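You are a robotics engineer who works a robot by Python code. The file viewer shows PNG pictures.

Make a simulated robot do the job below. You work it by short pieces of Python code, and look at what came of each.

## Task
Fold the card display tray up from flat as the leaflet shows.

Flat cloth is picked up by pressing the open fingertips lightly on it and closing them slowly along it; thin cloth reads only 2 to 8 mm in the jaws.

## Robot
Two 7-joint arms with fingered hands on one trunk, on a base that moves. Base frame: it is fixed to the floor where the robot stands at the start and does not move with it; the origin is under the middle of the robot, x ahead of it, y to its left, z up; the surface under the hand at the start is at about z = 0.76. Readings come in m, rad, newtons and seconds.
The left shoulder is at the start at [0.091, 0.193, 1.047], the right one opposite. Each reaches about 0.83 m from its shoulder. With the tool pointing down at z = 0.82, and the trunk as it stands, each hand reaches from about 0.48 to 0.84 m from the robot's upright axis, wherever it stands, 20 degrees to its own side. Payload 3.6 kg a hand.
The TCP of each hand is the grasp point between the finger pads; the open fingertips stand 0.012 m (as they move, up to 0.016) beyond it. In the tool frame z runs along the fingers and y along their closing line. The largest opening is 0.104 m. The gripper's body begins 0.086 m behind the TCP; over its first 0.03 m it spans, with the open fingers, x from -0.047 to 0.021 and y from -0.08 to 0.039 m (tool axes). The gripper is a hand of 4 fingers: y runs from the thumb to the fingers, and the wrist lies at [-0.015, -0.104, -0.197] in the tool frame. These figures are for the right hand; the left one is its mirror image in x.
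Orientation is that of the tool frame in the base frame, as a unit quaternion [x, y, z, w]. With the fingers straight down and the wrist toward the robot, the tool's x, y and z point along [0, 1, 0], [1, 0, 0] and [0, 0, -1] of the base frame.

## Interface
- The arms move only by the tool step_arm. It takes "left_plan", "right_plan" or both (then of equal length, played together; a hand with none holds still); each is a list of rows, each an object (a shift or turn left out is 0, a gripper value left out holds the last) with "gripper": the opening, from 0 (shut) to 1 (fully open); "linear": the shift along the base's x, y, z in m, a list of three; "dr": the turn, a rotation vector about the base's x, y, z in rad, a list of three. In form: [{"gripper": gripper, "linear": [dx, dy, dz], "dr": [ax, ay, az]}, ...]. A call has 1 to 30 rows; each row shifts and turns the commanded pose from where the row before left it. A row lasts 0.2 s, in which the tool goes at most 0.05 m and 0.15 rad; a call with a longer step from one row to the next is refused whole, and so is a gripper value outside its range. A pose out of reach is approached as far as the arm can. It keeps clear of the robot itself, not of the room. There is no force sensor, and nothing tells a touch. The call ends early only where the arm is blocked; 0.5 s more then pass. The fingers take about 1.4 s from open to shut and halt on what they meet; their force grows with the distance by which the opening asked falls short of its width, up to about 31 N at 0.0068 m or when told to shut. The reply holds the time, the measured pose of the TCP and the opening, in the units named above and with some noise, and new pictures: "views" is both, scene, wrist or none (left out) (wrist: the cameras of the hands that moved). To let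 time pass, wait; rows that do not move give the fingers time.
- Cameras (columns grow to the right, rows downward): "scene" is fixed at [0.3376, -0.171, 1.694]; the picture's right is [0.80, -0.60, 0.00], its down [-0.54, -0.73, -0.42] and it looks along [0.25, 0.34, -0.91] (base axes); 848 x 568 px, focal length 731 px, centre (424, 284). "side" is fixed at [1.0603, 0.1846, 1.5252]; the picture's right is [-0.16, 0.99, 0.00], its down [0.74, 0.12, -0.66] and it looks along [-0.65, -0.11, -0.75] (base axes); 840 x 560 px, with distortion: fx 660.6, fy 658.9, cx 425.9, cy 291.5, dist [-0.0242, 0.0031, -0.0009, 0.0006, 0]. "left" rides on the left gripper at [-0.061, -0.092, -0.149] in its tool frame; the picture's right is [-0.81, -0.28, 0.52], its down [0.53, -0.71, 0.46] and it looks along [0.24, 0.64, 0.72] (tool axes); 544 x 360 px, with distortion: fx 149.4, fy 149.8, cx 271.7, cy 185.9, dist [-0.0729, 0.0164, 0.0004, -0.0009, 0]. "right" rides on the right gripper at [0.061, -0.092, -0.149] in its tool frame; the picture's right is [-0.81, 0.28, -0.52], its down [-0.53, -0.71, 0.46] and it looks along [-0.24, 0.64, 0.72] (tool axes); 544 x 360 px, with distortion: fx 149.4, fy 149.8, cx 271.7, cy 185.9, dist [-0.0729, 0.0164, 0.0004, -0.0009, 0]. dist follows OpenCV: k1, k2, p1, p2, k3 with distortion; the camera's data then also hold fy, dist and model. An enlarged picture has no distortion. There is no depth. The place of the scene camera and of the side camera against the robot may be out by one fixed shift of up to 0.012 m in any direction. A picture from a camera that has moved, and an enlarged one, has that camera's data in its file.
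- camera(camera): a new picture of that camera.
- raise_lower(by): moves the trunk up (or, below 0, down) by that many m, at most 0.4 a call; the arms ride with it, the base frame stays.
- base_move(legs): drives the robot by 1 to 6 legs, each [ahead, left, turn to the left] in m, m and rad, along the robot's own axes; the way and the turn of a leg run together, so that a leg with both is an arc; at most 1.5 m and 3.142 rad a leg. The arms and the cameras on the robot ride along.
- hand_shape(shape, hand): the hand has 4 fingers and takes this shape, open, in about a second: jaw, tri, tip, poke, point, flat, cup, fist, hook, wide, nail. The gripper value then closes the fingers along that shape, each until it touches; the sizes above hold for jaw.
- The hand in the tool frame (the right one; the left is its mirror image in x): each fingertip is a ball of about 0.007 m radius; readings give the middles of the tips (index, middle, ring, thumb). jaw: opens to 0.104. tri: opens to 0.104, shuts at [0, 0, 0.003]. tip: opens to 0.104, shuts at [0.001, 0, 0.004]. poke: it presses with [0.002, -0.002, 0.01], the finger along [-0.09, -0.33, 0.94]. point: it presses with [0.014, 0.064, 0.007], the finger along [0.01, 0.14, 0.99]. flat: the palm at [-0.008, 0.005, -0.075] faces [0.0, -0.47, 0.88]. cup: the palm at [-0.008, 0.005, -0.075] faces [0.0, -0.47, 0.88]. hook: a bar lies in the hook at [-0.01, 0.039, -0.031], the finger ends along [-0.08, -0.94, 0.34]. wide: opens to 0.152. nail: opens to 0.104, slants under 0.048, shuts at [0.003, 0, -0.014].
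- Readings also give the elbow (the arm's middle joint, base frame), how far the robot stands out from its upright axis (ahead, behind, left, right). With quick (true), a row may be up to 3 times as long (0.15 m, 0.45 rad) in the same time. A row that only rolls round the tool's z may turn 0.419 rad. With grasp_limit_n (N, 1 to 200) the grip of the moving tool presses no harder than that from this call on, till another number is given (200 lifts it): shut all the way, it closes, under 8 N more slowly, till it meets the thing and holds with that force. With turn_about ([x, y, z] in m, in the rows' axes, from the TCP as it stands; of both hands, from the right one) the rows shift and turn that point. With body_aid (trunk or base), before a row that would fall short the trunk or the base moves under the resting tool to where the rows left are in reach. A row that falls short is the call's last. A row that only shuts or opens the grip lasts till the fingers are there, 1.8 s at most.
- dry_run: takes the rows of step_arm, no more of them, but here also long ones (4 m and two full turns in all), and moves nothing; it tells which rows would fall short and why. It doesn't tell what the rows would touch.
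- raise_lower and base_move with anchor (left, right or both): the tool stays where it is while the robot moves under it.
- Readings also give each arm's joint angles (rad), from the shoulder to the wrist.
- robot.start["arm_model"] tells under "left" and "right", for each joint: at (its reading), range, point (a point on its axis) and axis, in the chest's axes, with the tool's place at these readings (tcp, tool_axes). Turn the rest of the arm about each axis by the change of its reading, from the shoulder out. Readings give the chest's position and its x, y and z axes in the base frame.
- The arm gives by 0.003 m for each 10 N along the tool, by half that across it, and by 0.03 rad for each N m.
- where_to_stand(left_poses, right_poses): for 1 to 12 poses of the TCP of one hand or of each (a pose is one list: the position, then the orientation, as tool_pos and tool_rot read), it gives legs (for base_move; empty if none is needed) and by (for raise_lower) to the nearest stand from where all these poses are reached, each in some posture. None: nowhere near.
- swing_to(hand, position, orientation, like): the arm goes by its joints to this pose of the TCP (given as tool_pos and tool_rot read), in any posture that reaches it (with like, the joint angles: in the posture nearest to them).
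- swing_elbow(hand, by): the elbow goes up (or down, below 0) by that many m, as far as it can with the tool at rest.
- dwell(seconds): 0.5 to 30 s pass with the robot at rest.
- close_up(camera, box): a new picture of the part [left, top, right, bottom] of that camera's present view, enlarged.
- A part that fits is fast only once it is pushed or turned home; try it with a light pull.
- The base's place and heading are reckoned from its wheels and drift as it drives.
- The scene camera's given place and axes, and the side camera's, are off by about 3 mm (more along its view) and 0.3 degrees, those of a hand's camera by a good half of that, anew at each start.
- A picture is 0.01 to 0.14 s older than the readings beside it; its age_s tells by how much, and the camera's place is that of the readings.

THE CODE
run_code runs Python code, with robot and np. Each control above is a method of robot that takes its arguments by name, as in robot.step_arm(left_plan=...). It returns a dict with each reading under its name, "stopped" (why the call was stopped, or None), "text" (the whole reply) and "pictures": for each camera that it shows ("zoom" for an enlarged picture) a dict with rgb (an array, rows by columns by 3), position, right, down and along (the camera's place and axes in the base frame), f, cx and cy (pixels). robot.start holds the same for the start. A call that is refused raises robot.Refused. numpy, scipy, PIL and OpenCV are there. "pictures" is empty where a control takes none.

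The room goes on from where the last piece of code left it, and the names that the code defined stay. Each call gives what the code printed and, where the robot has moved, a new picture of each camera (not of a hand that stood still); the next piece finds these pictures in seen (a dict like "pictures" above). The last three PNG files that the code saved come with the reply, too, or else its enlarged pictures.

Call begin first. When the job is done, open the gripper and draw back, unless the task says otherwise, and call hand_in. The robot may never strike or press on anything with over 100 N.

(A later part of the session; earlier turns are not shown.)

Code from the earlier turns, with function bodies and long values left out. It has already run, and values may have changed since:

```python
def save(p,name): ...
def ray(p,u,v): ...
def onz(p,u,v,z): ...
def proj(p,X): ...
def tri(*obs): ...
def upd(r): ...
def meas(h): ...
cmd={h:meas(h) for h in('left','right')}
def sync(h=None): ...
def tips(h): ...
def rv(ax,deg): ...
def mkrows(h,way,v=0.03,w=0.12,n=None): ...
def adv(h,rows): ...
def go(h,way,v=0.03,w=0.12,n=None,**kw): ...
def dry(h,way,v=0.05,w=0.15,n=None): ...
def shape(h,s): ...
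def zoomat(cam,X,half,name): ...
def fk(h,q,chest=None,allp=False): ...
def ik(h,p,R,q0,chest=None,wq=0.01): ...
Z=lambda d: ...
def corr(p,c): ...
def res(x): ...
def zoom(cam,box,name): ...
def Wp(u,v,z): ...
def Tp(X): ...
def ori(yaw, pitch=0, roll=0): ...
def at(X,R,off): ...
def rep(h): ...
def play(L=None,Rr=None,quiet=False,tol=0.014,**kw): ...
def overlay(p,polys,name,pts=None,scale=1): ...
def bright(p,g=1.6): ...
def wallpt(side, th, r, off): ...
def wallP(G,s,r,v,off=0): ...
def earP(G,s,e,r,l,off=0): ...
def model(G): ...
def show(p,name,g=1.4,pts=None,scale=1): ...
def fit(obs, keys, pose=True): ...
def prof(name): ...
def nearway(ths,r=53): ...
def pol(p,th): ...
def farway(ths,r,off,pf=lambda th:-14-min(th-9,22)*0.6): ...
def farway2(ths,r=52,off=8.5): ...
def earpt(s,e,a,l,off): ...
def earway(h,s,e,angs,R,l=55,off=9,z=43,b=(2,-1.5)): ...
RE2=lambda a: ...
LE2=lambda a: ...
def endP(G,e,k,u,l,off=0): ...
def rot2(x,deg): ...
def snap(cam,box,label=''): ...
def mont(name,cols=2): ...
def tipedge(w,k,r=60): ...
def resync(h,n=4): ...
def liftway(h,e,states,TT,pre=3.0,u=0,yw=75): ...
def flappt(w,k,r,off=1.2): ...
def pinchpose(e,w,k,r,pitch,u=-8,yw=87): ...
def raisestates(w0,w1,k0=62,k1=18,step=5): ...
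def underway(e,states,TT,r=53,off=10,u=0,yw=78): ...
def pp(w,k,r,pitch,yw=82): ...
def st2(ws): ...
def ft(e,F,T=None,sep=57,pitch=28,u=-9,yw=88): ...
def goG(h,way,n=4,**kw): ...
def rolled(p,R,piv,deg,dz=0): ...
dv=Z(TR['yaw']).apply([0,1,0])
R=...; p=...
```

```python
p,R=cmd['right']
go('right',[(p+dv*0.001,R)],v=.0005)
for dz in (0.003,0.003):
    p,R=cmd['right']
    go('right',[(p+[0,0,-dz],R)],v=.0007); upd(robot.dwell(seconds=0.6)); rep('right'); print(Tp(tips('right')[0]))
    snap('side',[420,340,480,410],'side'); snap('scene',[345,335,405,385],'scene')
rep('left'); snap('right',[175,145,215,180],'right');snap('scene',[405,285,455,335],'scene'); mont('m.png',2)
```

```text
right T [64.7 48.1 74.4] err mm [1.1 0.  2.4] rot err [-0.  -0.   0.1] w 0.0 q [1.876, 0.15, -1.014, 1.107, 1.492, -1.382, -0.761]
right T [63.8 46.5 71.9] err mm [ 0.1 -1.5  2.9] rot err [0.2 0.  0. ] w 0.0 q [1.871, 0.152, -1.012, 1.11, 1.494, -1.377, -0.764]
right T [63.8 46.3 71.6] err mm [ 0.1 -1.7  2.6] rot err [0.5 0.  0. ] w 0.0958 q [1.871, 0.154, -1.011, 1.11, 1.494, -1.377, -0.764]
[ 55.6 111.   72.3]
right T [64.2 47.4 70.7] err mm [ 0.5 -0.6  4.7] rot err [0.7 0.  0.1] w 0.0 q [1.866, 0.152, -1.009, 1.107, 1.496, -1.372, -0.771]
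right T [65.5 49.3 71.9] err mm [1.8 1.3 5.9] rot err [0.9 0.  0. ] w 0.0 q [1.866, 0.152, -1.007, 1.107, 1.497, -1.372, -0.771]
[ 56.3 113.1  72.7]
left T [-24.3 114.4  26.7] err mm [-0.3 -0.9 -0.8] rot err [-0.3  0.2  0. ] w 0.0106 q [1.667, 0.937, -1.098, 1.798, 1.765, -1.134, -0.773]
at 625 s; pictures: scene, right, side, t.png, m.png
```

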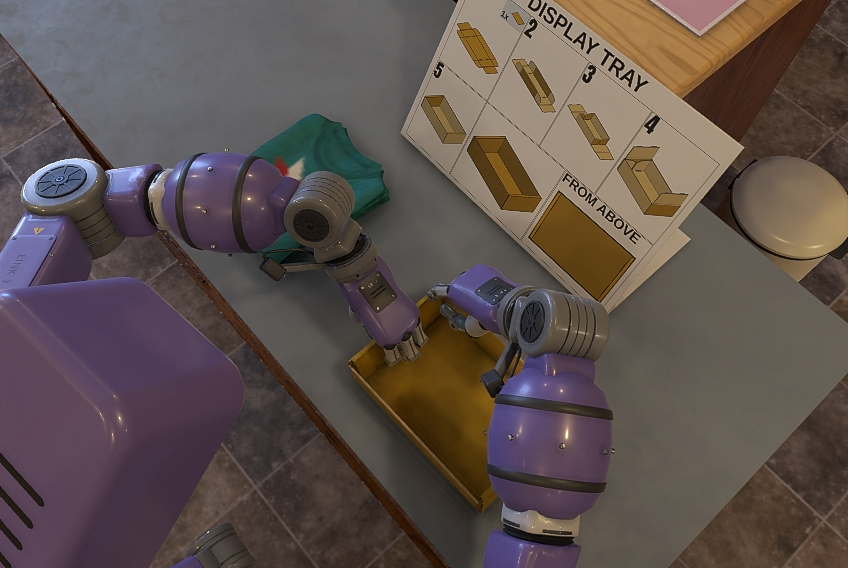

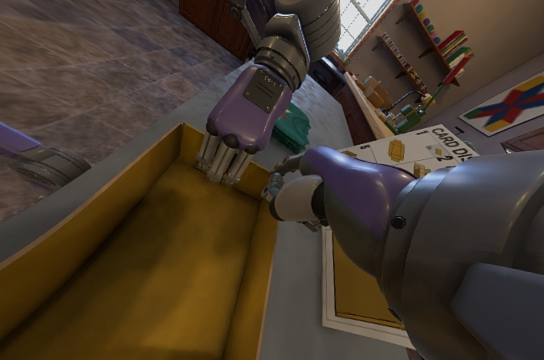

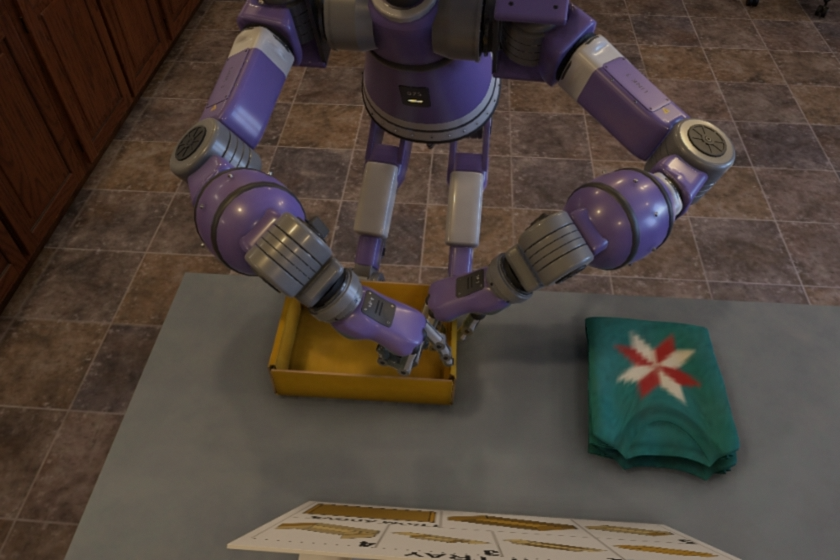

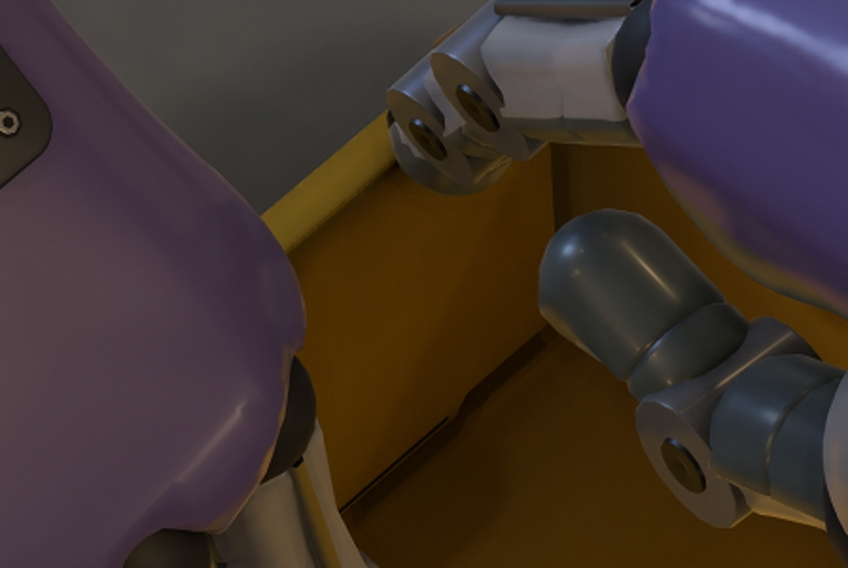

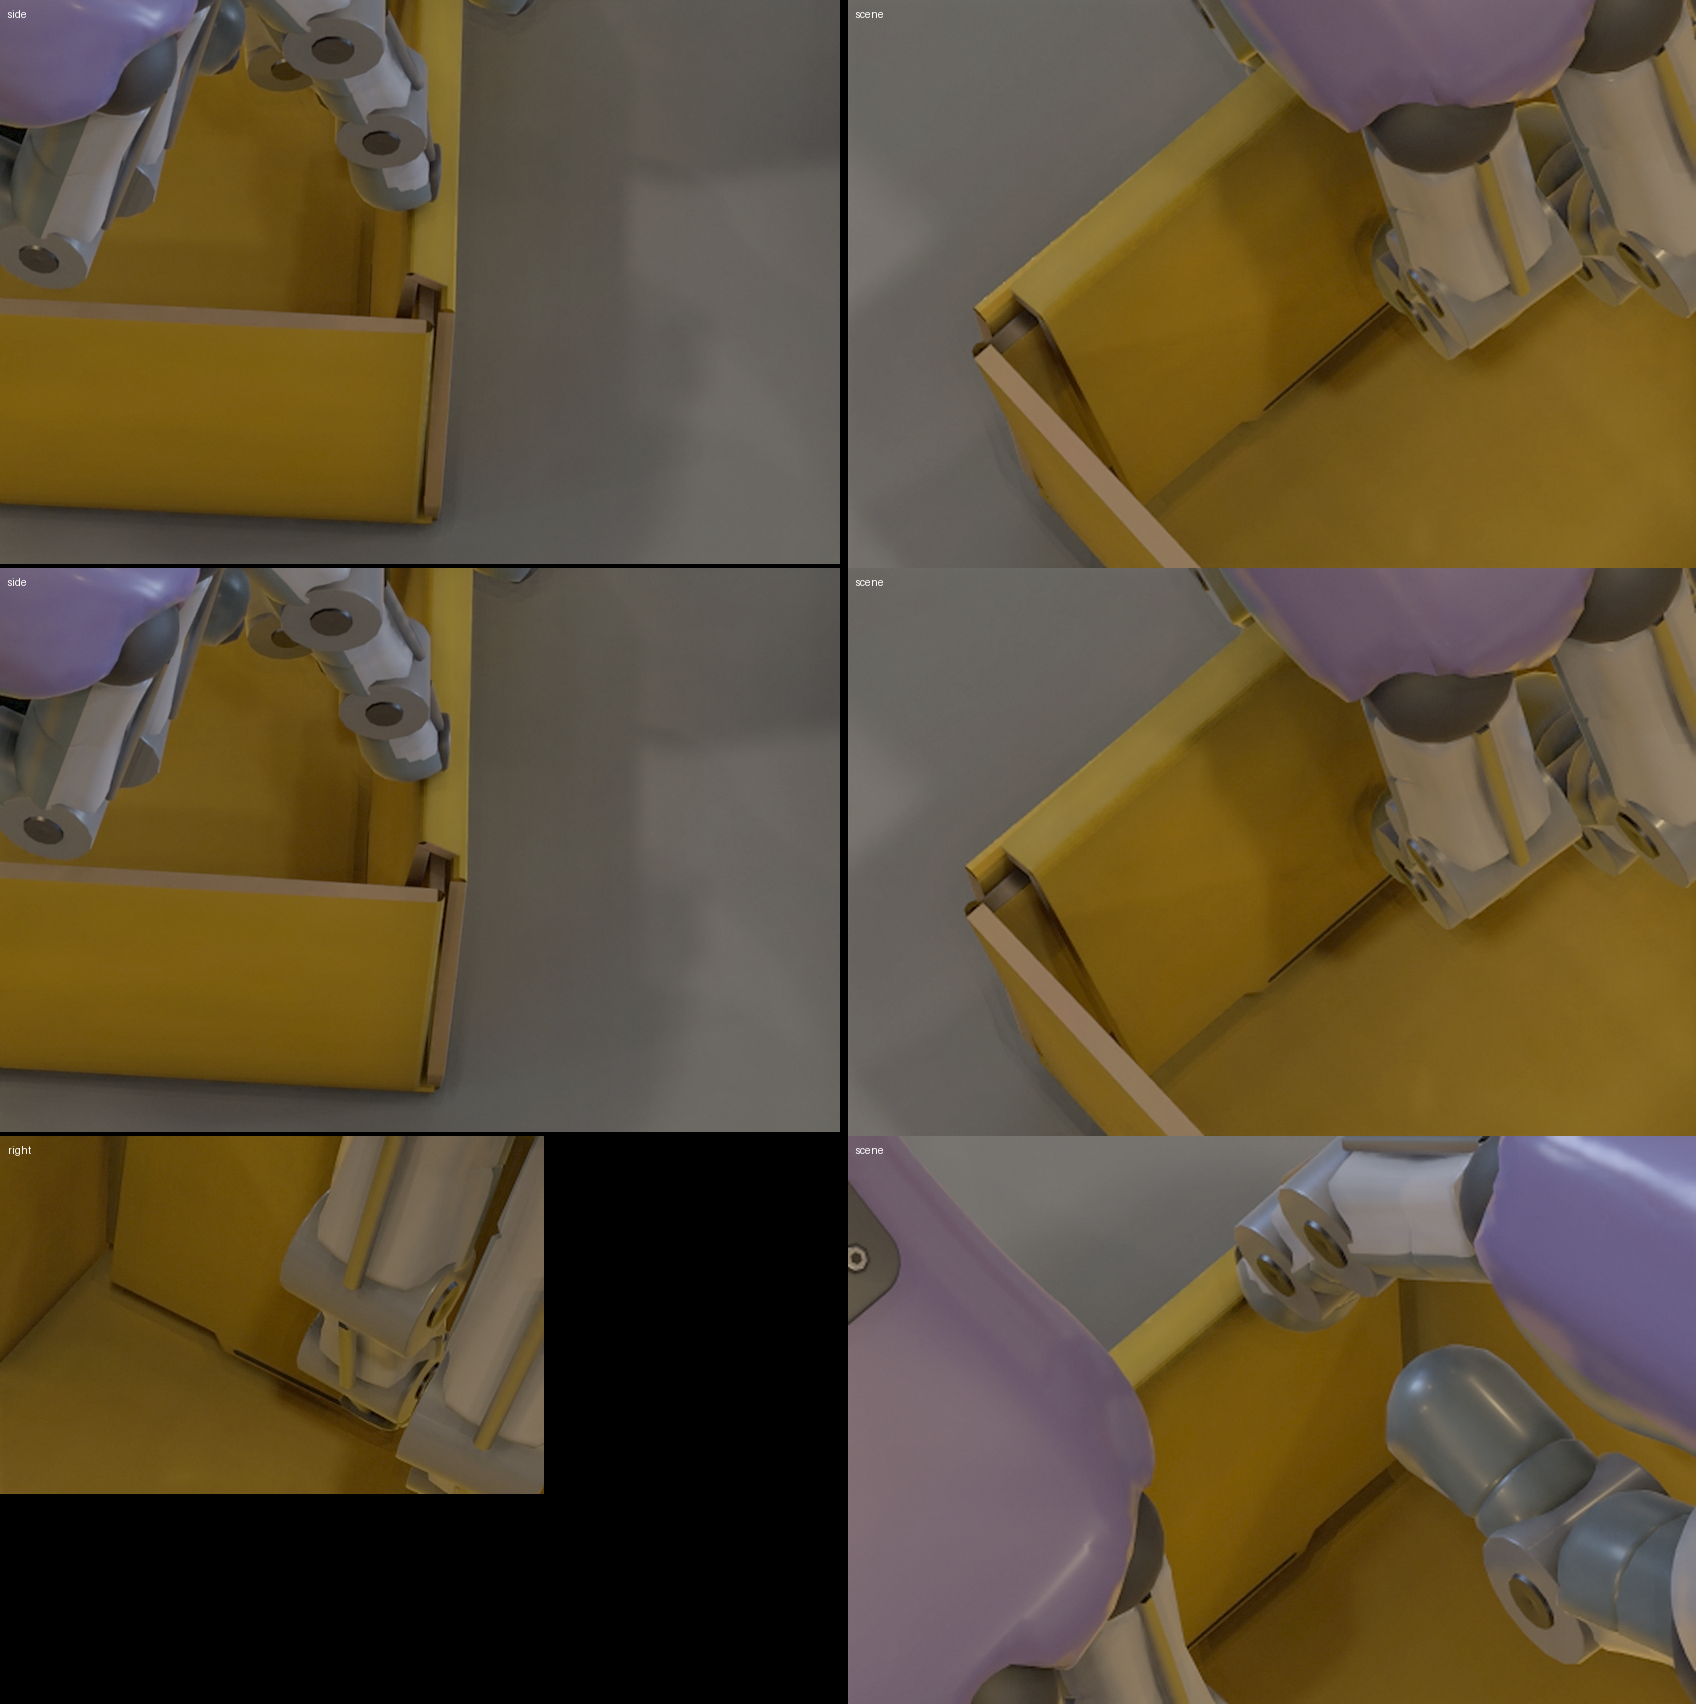

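```python
p,R=cmd['right']
go('right',[(p+[0,0,0.012],R)],v=.002)
p,R=cmd['left']
goG('left',[(p,R,0.0)],grasp_limit_n=3.5); upd(robot.dwell(seconds=3)); rep('left'); rep('right'); print([Tp(t) for t in tips('left')],Tp(tips('right')[0]))
snap('side',[420,340,480,410],'side'); snap('scene',[345,335,405,385],'scene'); snap('scene',[405,285,455,335],'scene'); snap('right',[175,145,215,180],'right'); mont('m.png',2)
```

```text
right T [64.2 48.6 80.2] err mm [0.5 0.6 2.2] rot err [-0.1  0.1  0.1] w 0.0 q [1.883, 0.148, -1.009, 1.11, 1.492, -1.391, -0.754]
left T [-24.  114.5  26.3] err mm [-0.  -0.7 -1.2] rot err [-0.3  0.2  0. ] w 0.0099 q [1.667, 0.937, -1.098, 1.798, 1.765, -1.134, -0.773]
left T [-24.  114.5  26.3] err mm [-0.  -0.7 -1.2] rot err [-0.3  0.2  0. ] w 0.01 q [1.667, 0.937, -1.098, 1.798, 1.765, -1.134, -0.773]
right T [64.2 48.6 80. ] err mm [0.5 0.6 2. ] rot err [-0.1  0.1  0.1] w 0.0 q [1.883, 0.148, -1.009, 1.11, 1.492, -1.391, -0.754]
[array([-30.3, 102.8,  23.2]), array([-13.5, 102.1,  23.4]), array([  2.8, 103.9,  26.5]), array([-24.3, 125.2,  23.5])] [ 55.3 113.3  79.9]
at 631 s; pictures: scene, right, side, t.png, m.png
```

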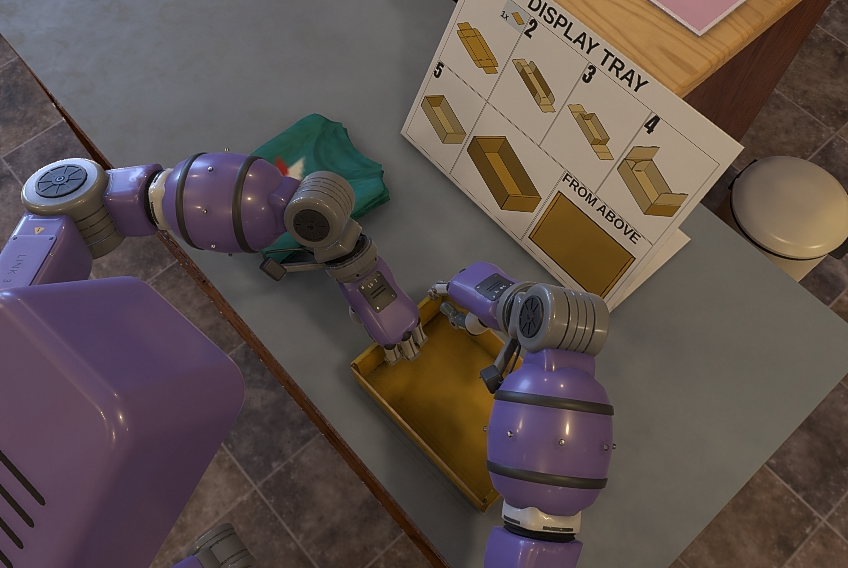

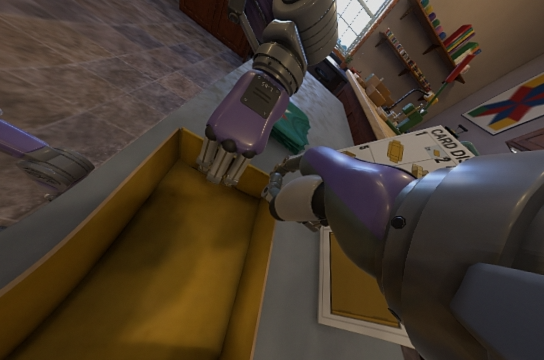

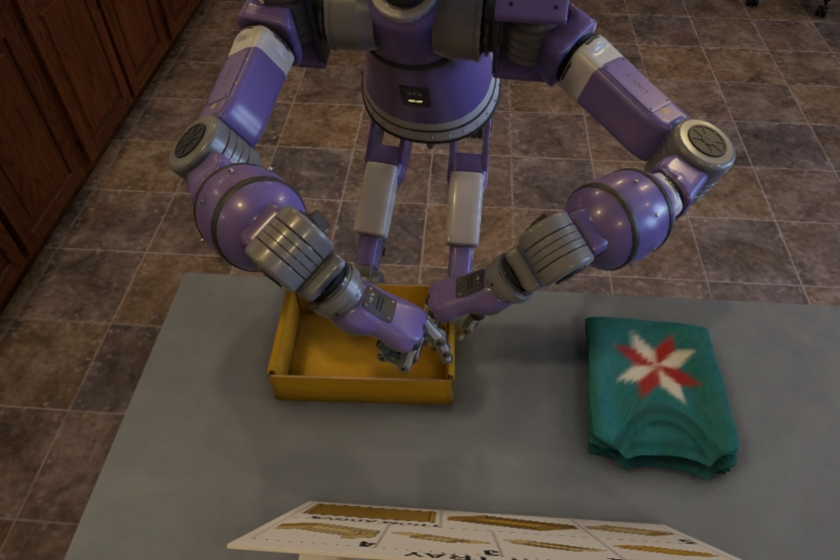

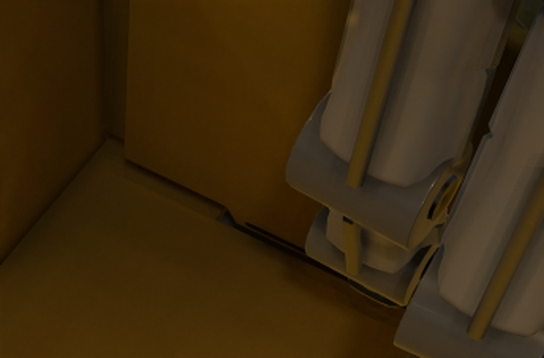

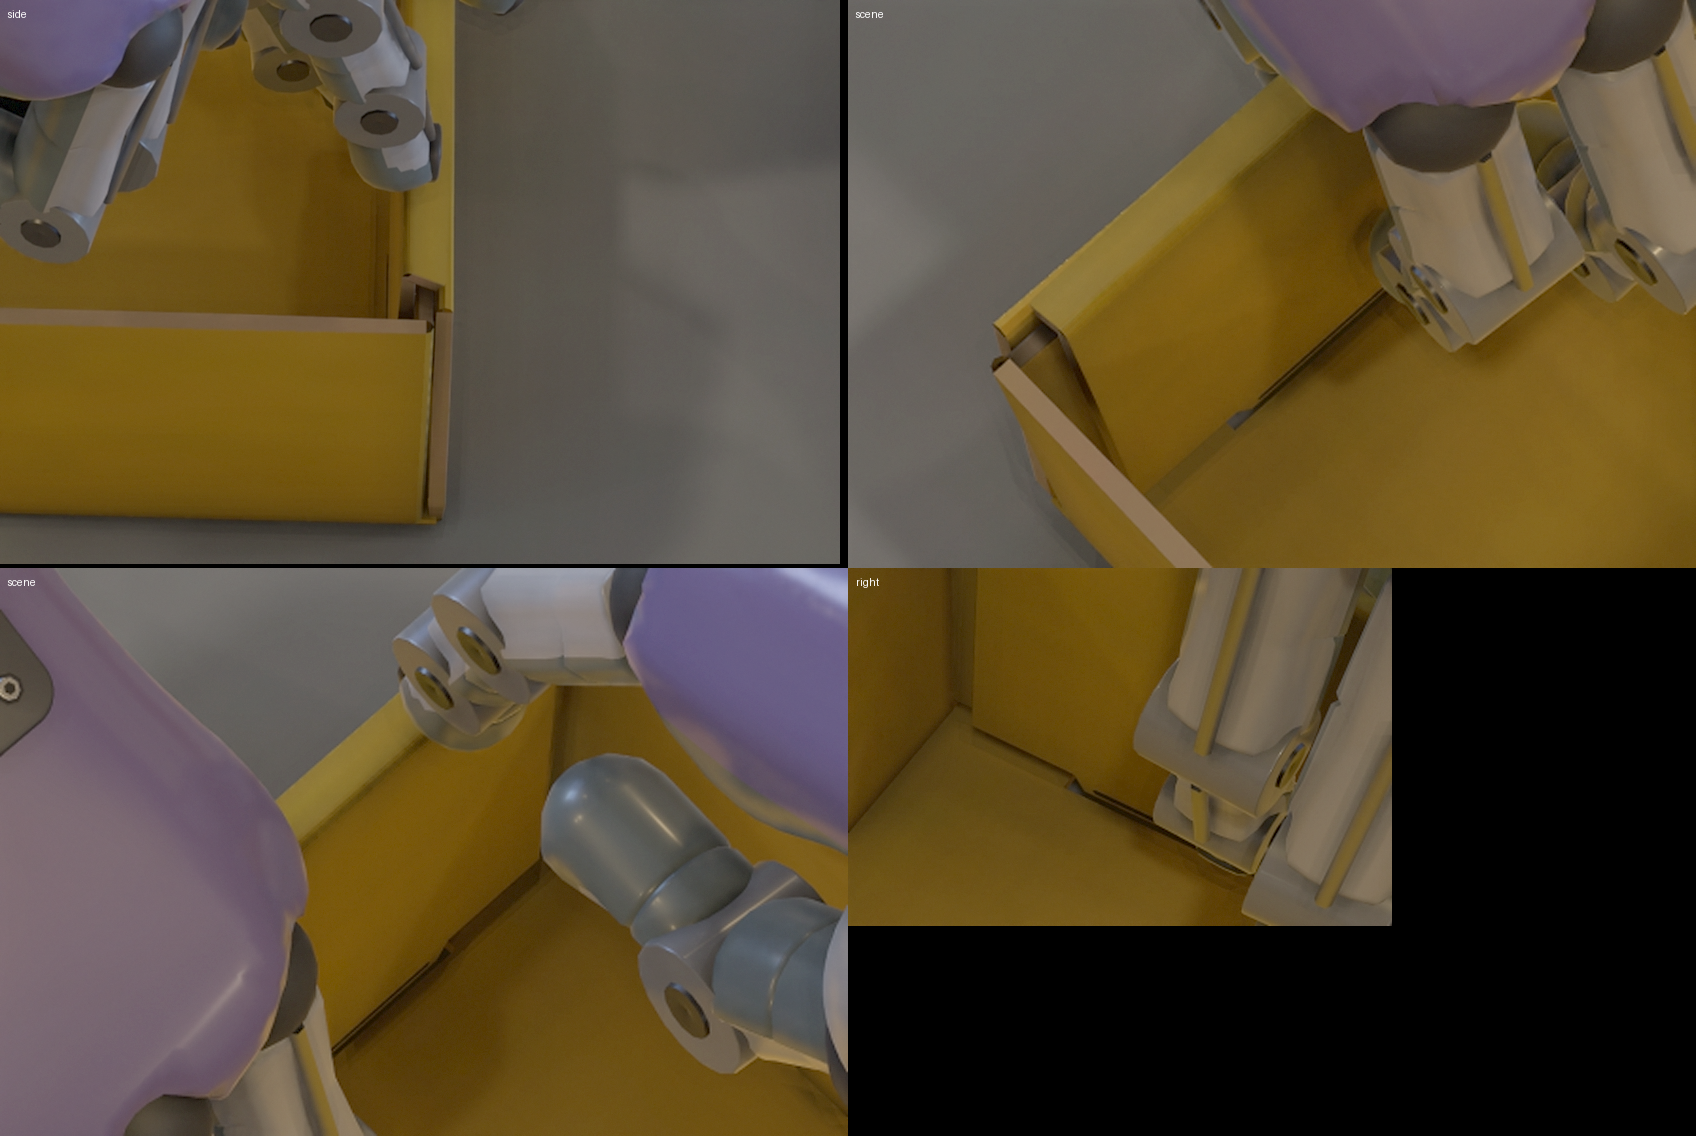

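```python
p,R=cmd['right']
go('right',[(p+dv*0.004,R),(p+dv*0.004+[0,0,-0.005],R)],v=.001); upd(robot.dwell(seconds=0.5)); rep('right'); print(Tp(tips('right')[0]))
snap('side',[420,340,480,410],'side'); snap('scene',[345,335,405,385],'scene')
for dz in (0.0035,):
    p,R=cmd['right']
    go('right',[(p+[0,0,-dz]-dv*0.0005,R)],v=.0007); upd(robot.dwell(seconds=0.6)); rep('right'); print(Tp(tips('right')[0]))
    snap('side',[420,340,480,410],'side'); snap('scene',[345,335,405,385],'scene')
rep('left'); mont('m.png',2)
```

```text
right T [64.9 51.6 75. ] err mm [ 1.2 -0.5  2. ] rot err [-0.1  0.1  0.1] w 0.0 q [1.878, 0.138, -1.011, 1.098, 1.485, -1.384, -0.759]
right T [64.9 51.7 75. ] err mm [ 1.2 -0.4  2. ] rot err [-0.1  0.1  0.1] w 0.0 q [1.878, 0.138, -1.011, 1.098, 1.485, -1.384, -0.759]
[ 55.5 114.4  74.3]
right T [63.6 51.2 72.7] err mm [-0.  -0.3  3.2] rot err [ 0.2 -0.1  0. ] w 0.0957 q [1.869, 0.143, -1.009, 1.105, 1.485, -1.377, -0.761]
right T [63.6 51.3 72.7] err mm [-0.  -0.2  3.2] rot err [ 0.2 -0.1  0. ] w 0.0957 q [1.869, 0.143, -1.007, 1.105, 1.485, -1.377, -0.761]
[ 55.2 115.6  73.4]
left T [-25.4 113.9  26.2] err mm [-1.4 -1.4 -1.3] rot err [-0.3  0.2  0. ] w 0.0086 q [1.667, 0.937, -1.098, 1.798, 1.765, -1.134, -0.773]
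at 636 s; pictures: scene, right, side, t.png, m.png
```

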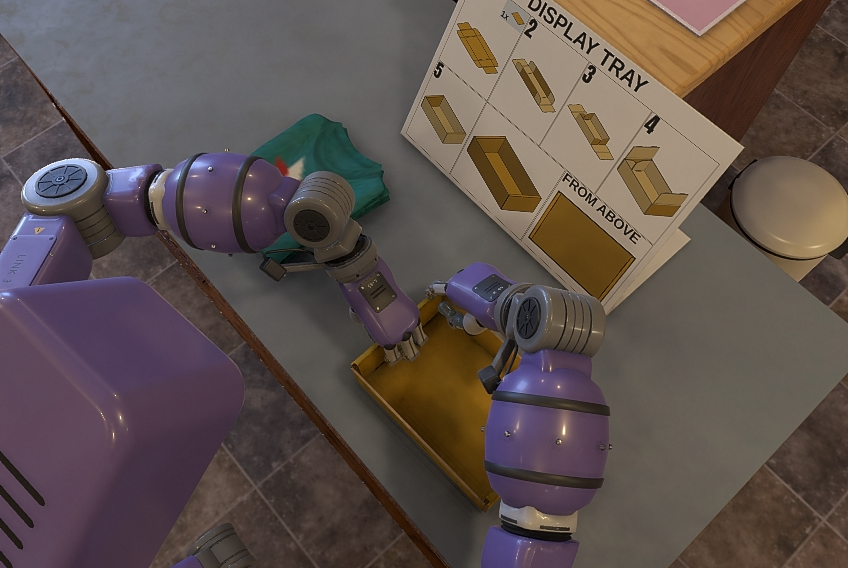

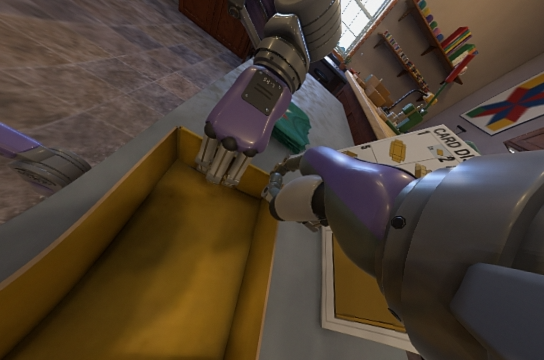

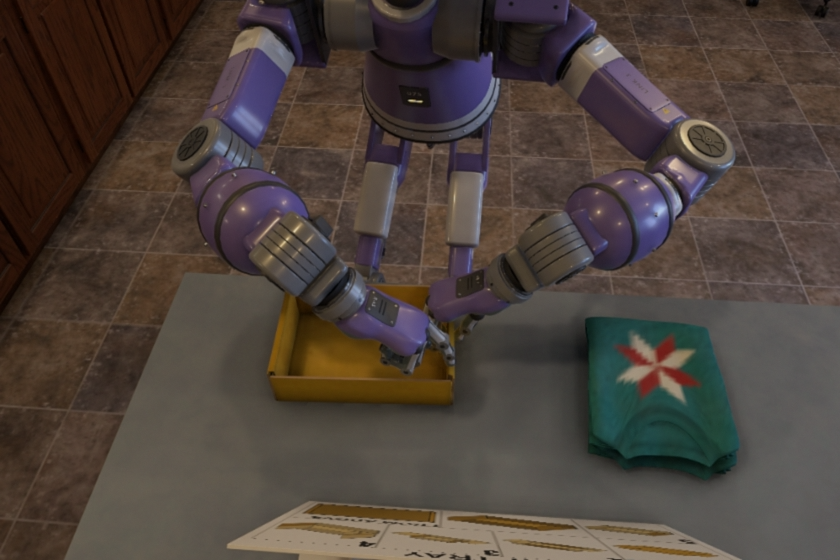

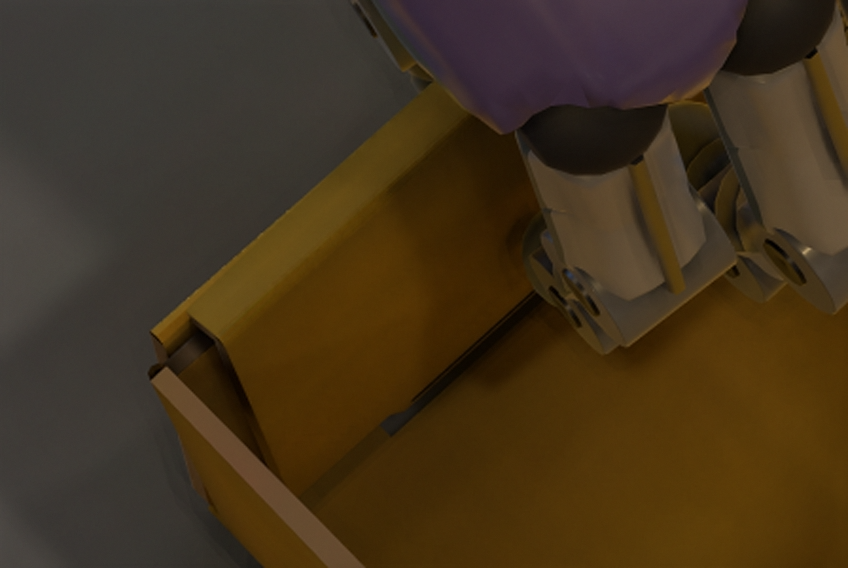

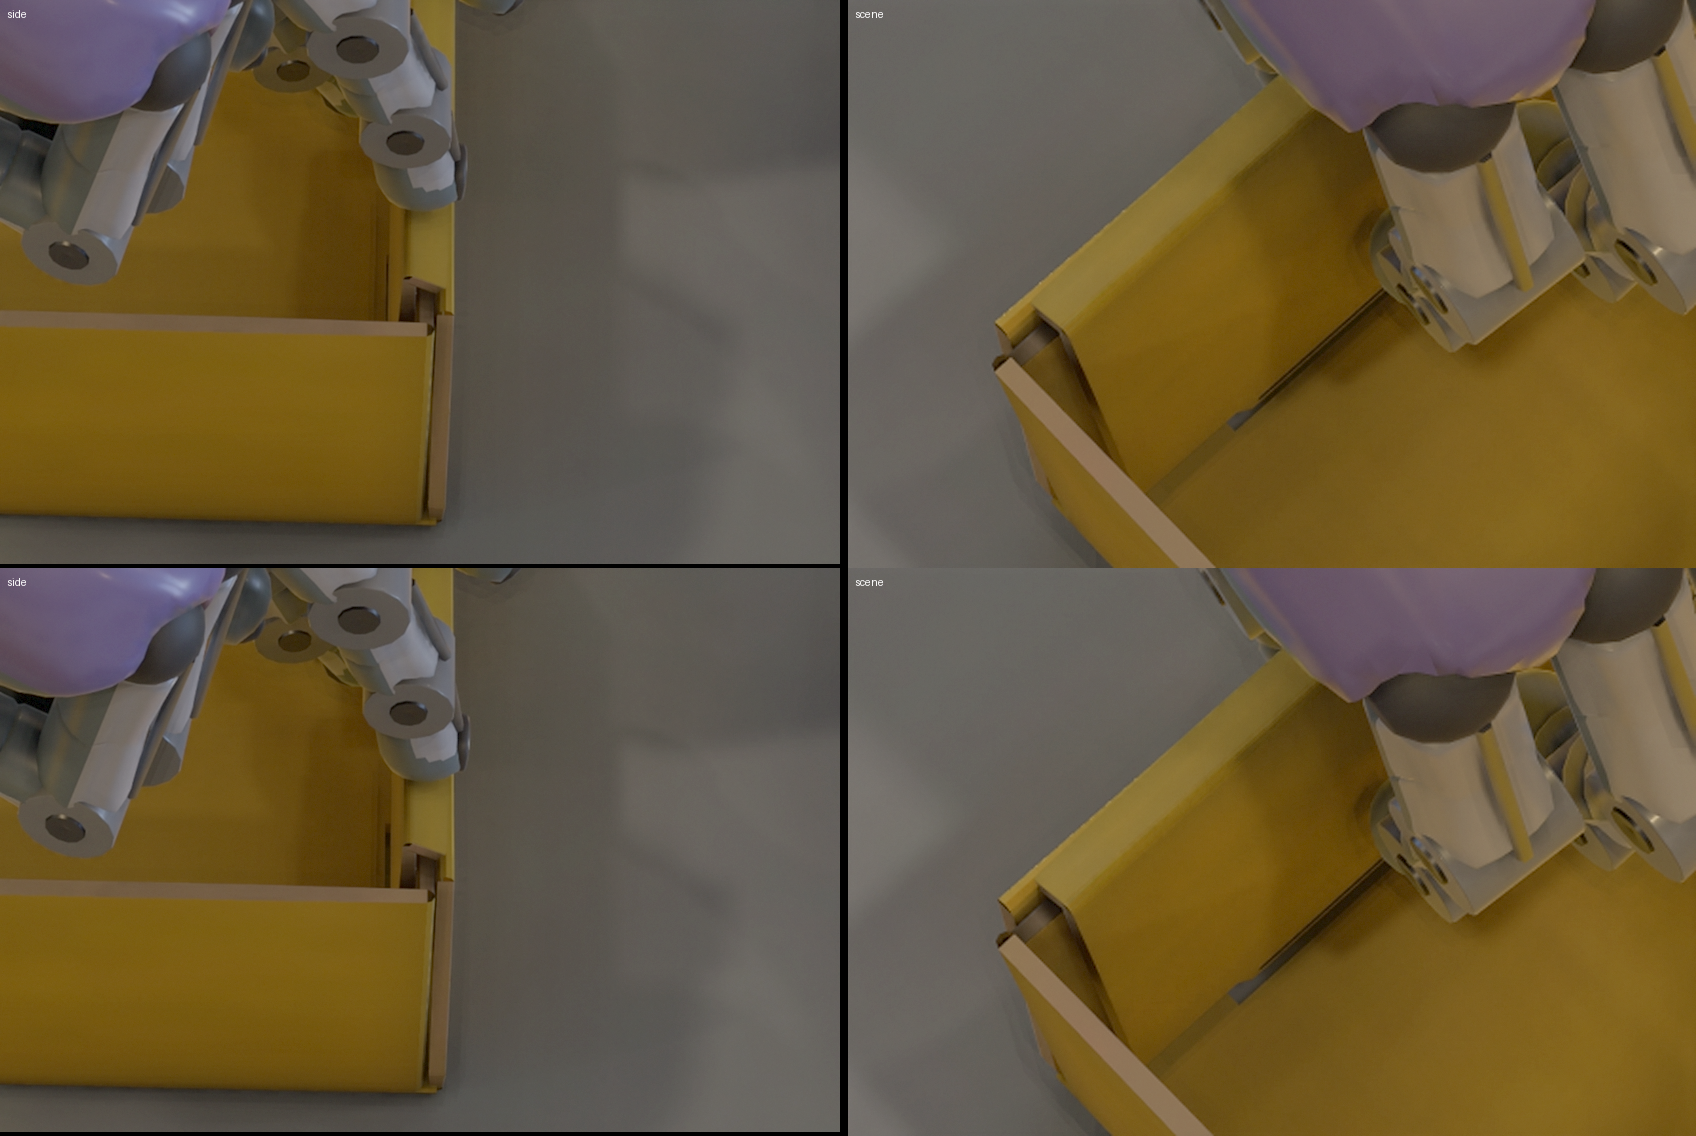

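```python
p,R=cmd['left']
goG('left',[(p,R,0.112)]); upd(robot.dwell(seconds=1.5)); rep('left'); rep('right'); print([Tp(t) for t in tips('left')],Tp(tips('right')[0]))
snap('side',[430,350,470,385],'side'); snap('scene',[345,335,405,385],'scene'); snap('scene',[405,285,455,335],'scene'); snap('right',[175,145,215,180],'right'); mont('m.png',2)
```

```text
left T [-25.4 113.7  26.6] err mm [-1.4 -1.6 -0.9] rot err [-0.3  0.2  0. ] w 0.0102 q [1.667, 0.937, -1.098, 1.798, 1.765, -1.134, -0.771]
left T [-25.4 113.8  26.6] err mm [-1.4 -1.5 -0.9] rot err [-0.3  0.2  0. ] w 0.0116 q [1.667, 0.937, -1.098, 1.798, 1.765, -1.134, -0.771]
right T [62.8 51.2 72.3] err mm [-0.9 -0.4  2.8] rot err [ 0.5 -0.1 -0.1] w 0.0 q [1.869, 0.143, -1.007, 1.105, 1.487, -1.377, -0.761]
[array([-31. ,  99.5,  24. ]), array([-14.5, 101.3,  23.5]), array([  3.1, 102.1,  27.4]), array([-25.6, 125.1,  22.3])] [ 54.6 115.5  73.3]
at 639 s; pictures: scene, right, side, t.png, m.png
```

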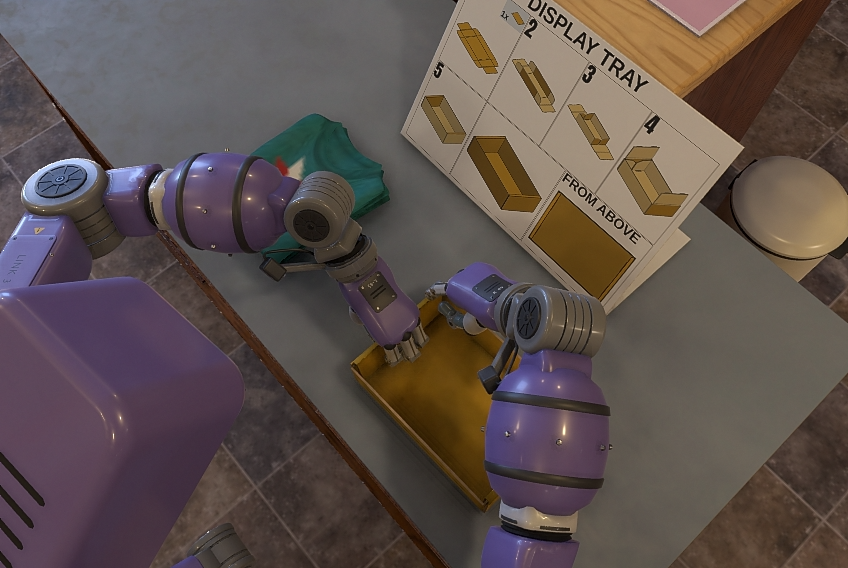

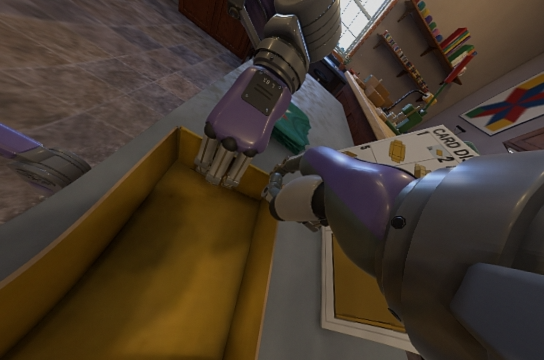

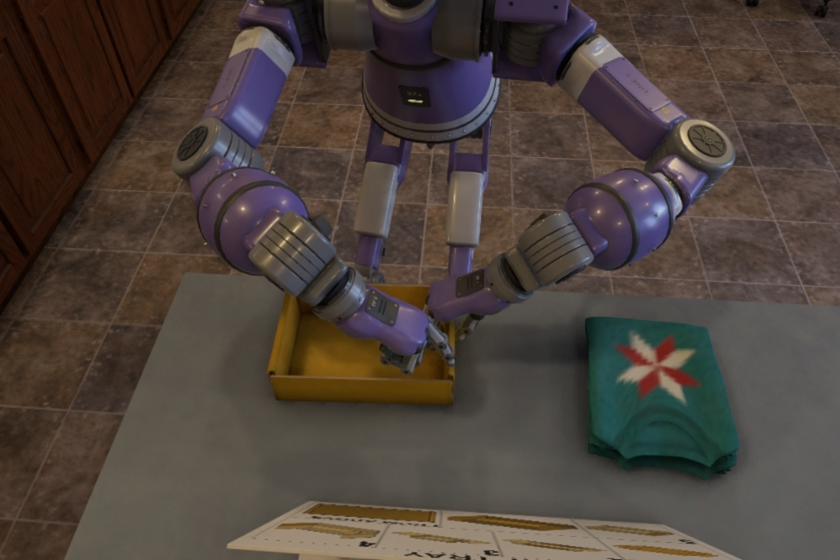

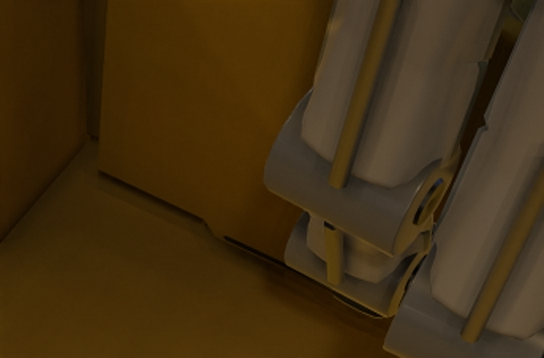

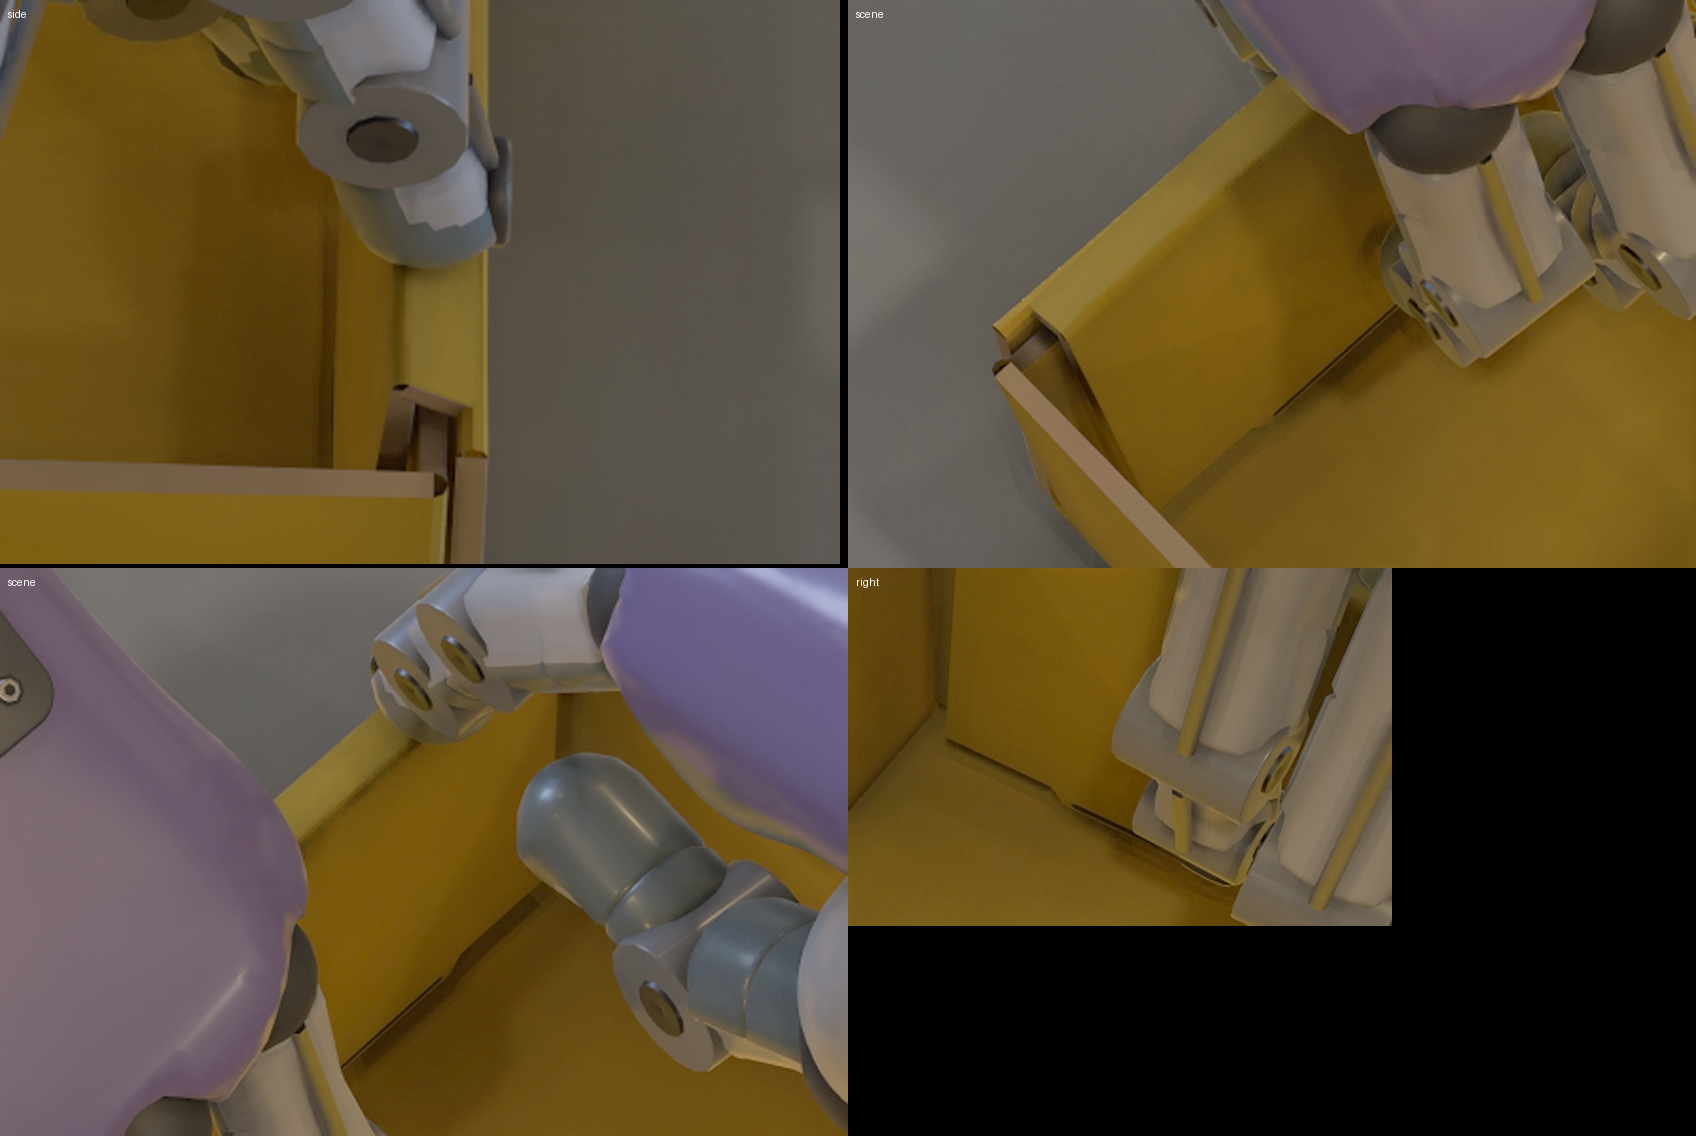

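```python
p,R=cmd['right']
go('right',[(p+[0,0,-0.004]-dv*0.001,R)],v=.0007); upd(robot.dwell(seconds=0.6)); rep('right'); print(Tp(tips('right')[0]))
snap('side',[430,350,470,385],'side'); snap('scene',[345,335,405,385],'scene')
p,R=cmd['left']
goG('left',[(p,R,0.0)],grasp_limit_n=7); upd(robot.dwell(seconds=2)); rep('left'); rep('right'); print(Tp(tips('right')[0]))
snap('side',[430,350,470,385],'side'); snap('scene',[345,335,405,385],'scene'); mont('m.png',2)
```

```text
right T [65.3 50.8 70.5] err mm [1.6 0.3 5. ] rot err [0.9 0.1 0.1] w 0.0 q [1.862, 0.147, -1.002, 1.105, 1.491, -1.372, -0.771]
right T [63.6 51.4 71.3] err mm [-0.   0.9  5.8] rot err [1.1 0.  0.1] w 0.0 q [1.862, 0.147, -1.002, 1.105, 1.492, -1.372, -0.771]
[ 55.4 114.9  72.2]
left T [-25.2 114.2  26.7] err mm [-1.1 -1.  -0.8] rot err [-0.3  0.2  0. ] w 0.0083 q [1.667, 0.937, -1.098, 1.796, 1.765, -1.134, -0.773]
left T [-25.2 114.2  26.7] err mm [-1.1 -1.  -0.8] rot err [-0.3  0.2  0. ] w 0.0084 q [1.667, 0.937, -1.098, 1.796, 1.765, -1.134, -0.773]
right T [63.8 50.4 71.5] err mm [ 0.1 -0.2  6. ] rot err [ 1.   0.1 -0.1] w 0.0 q [1.861, 0.148, -1.002, 1.11, 1.489, -1.37, -0.766]
[ 54.8 114.6  72.2]
at 644 s; pictures: scene, left, side, t.png, m.png
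```

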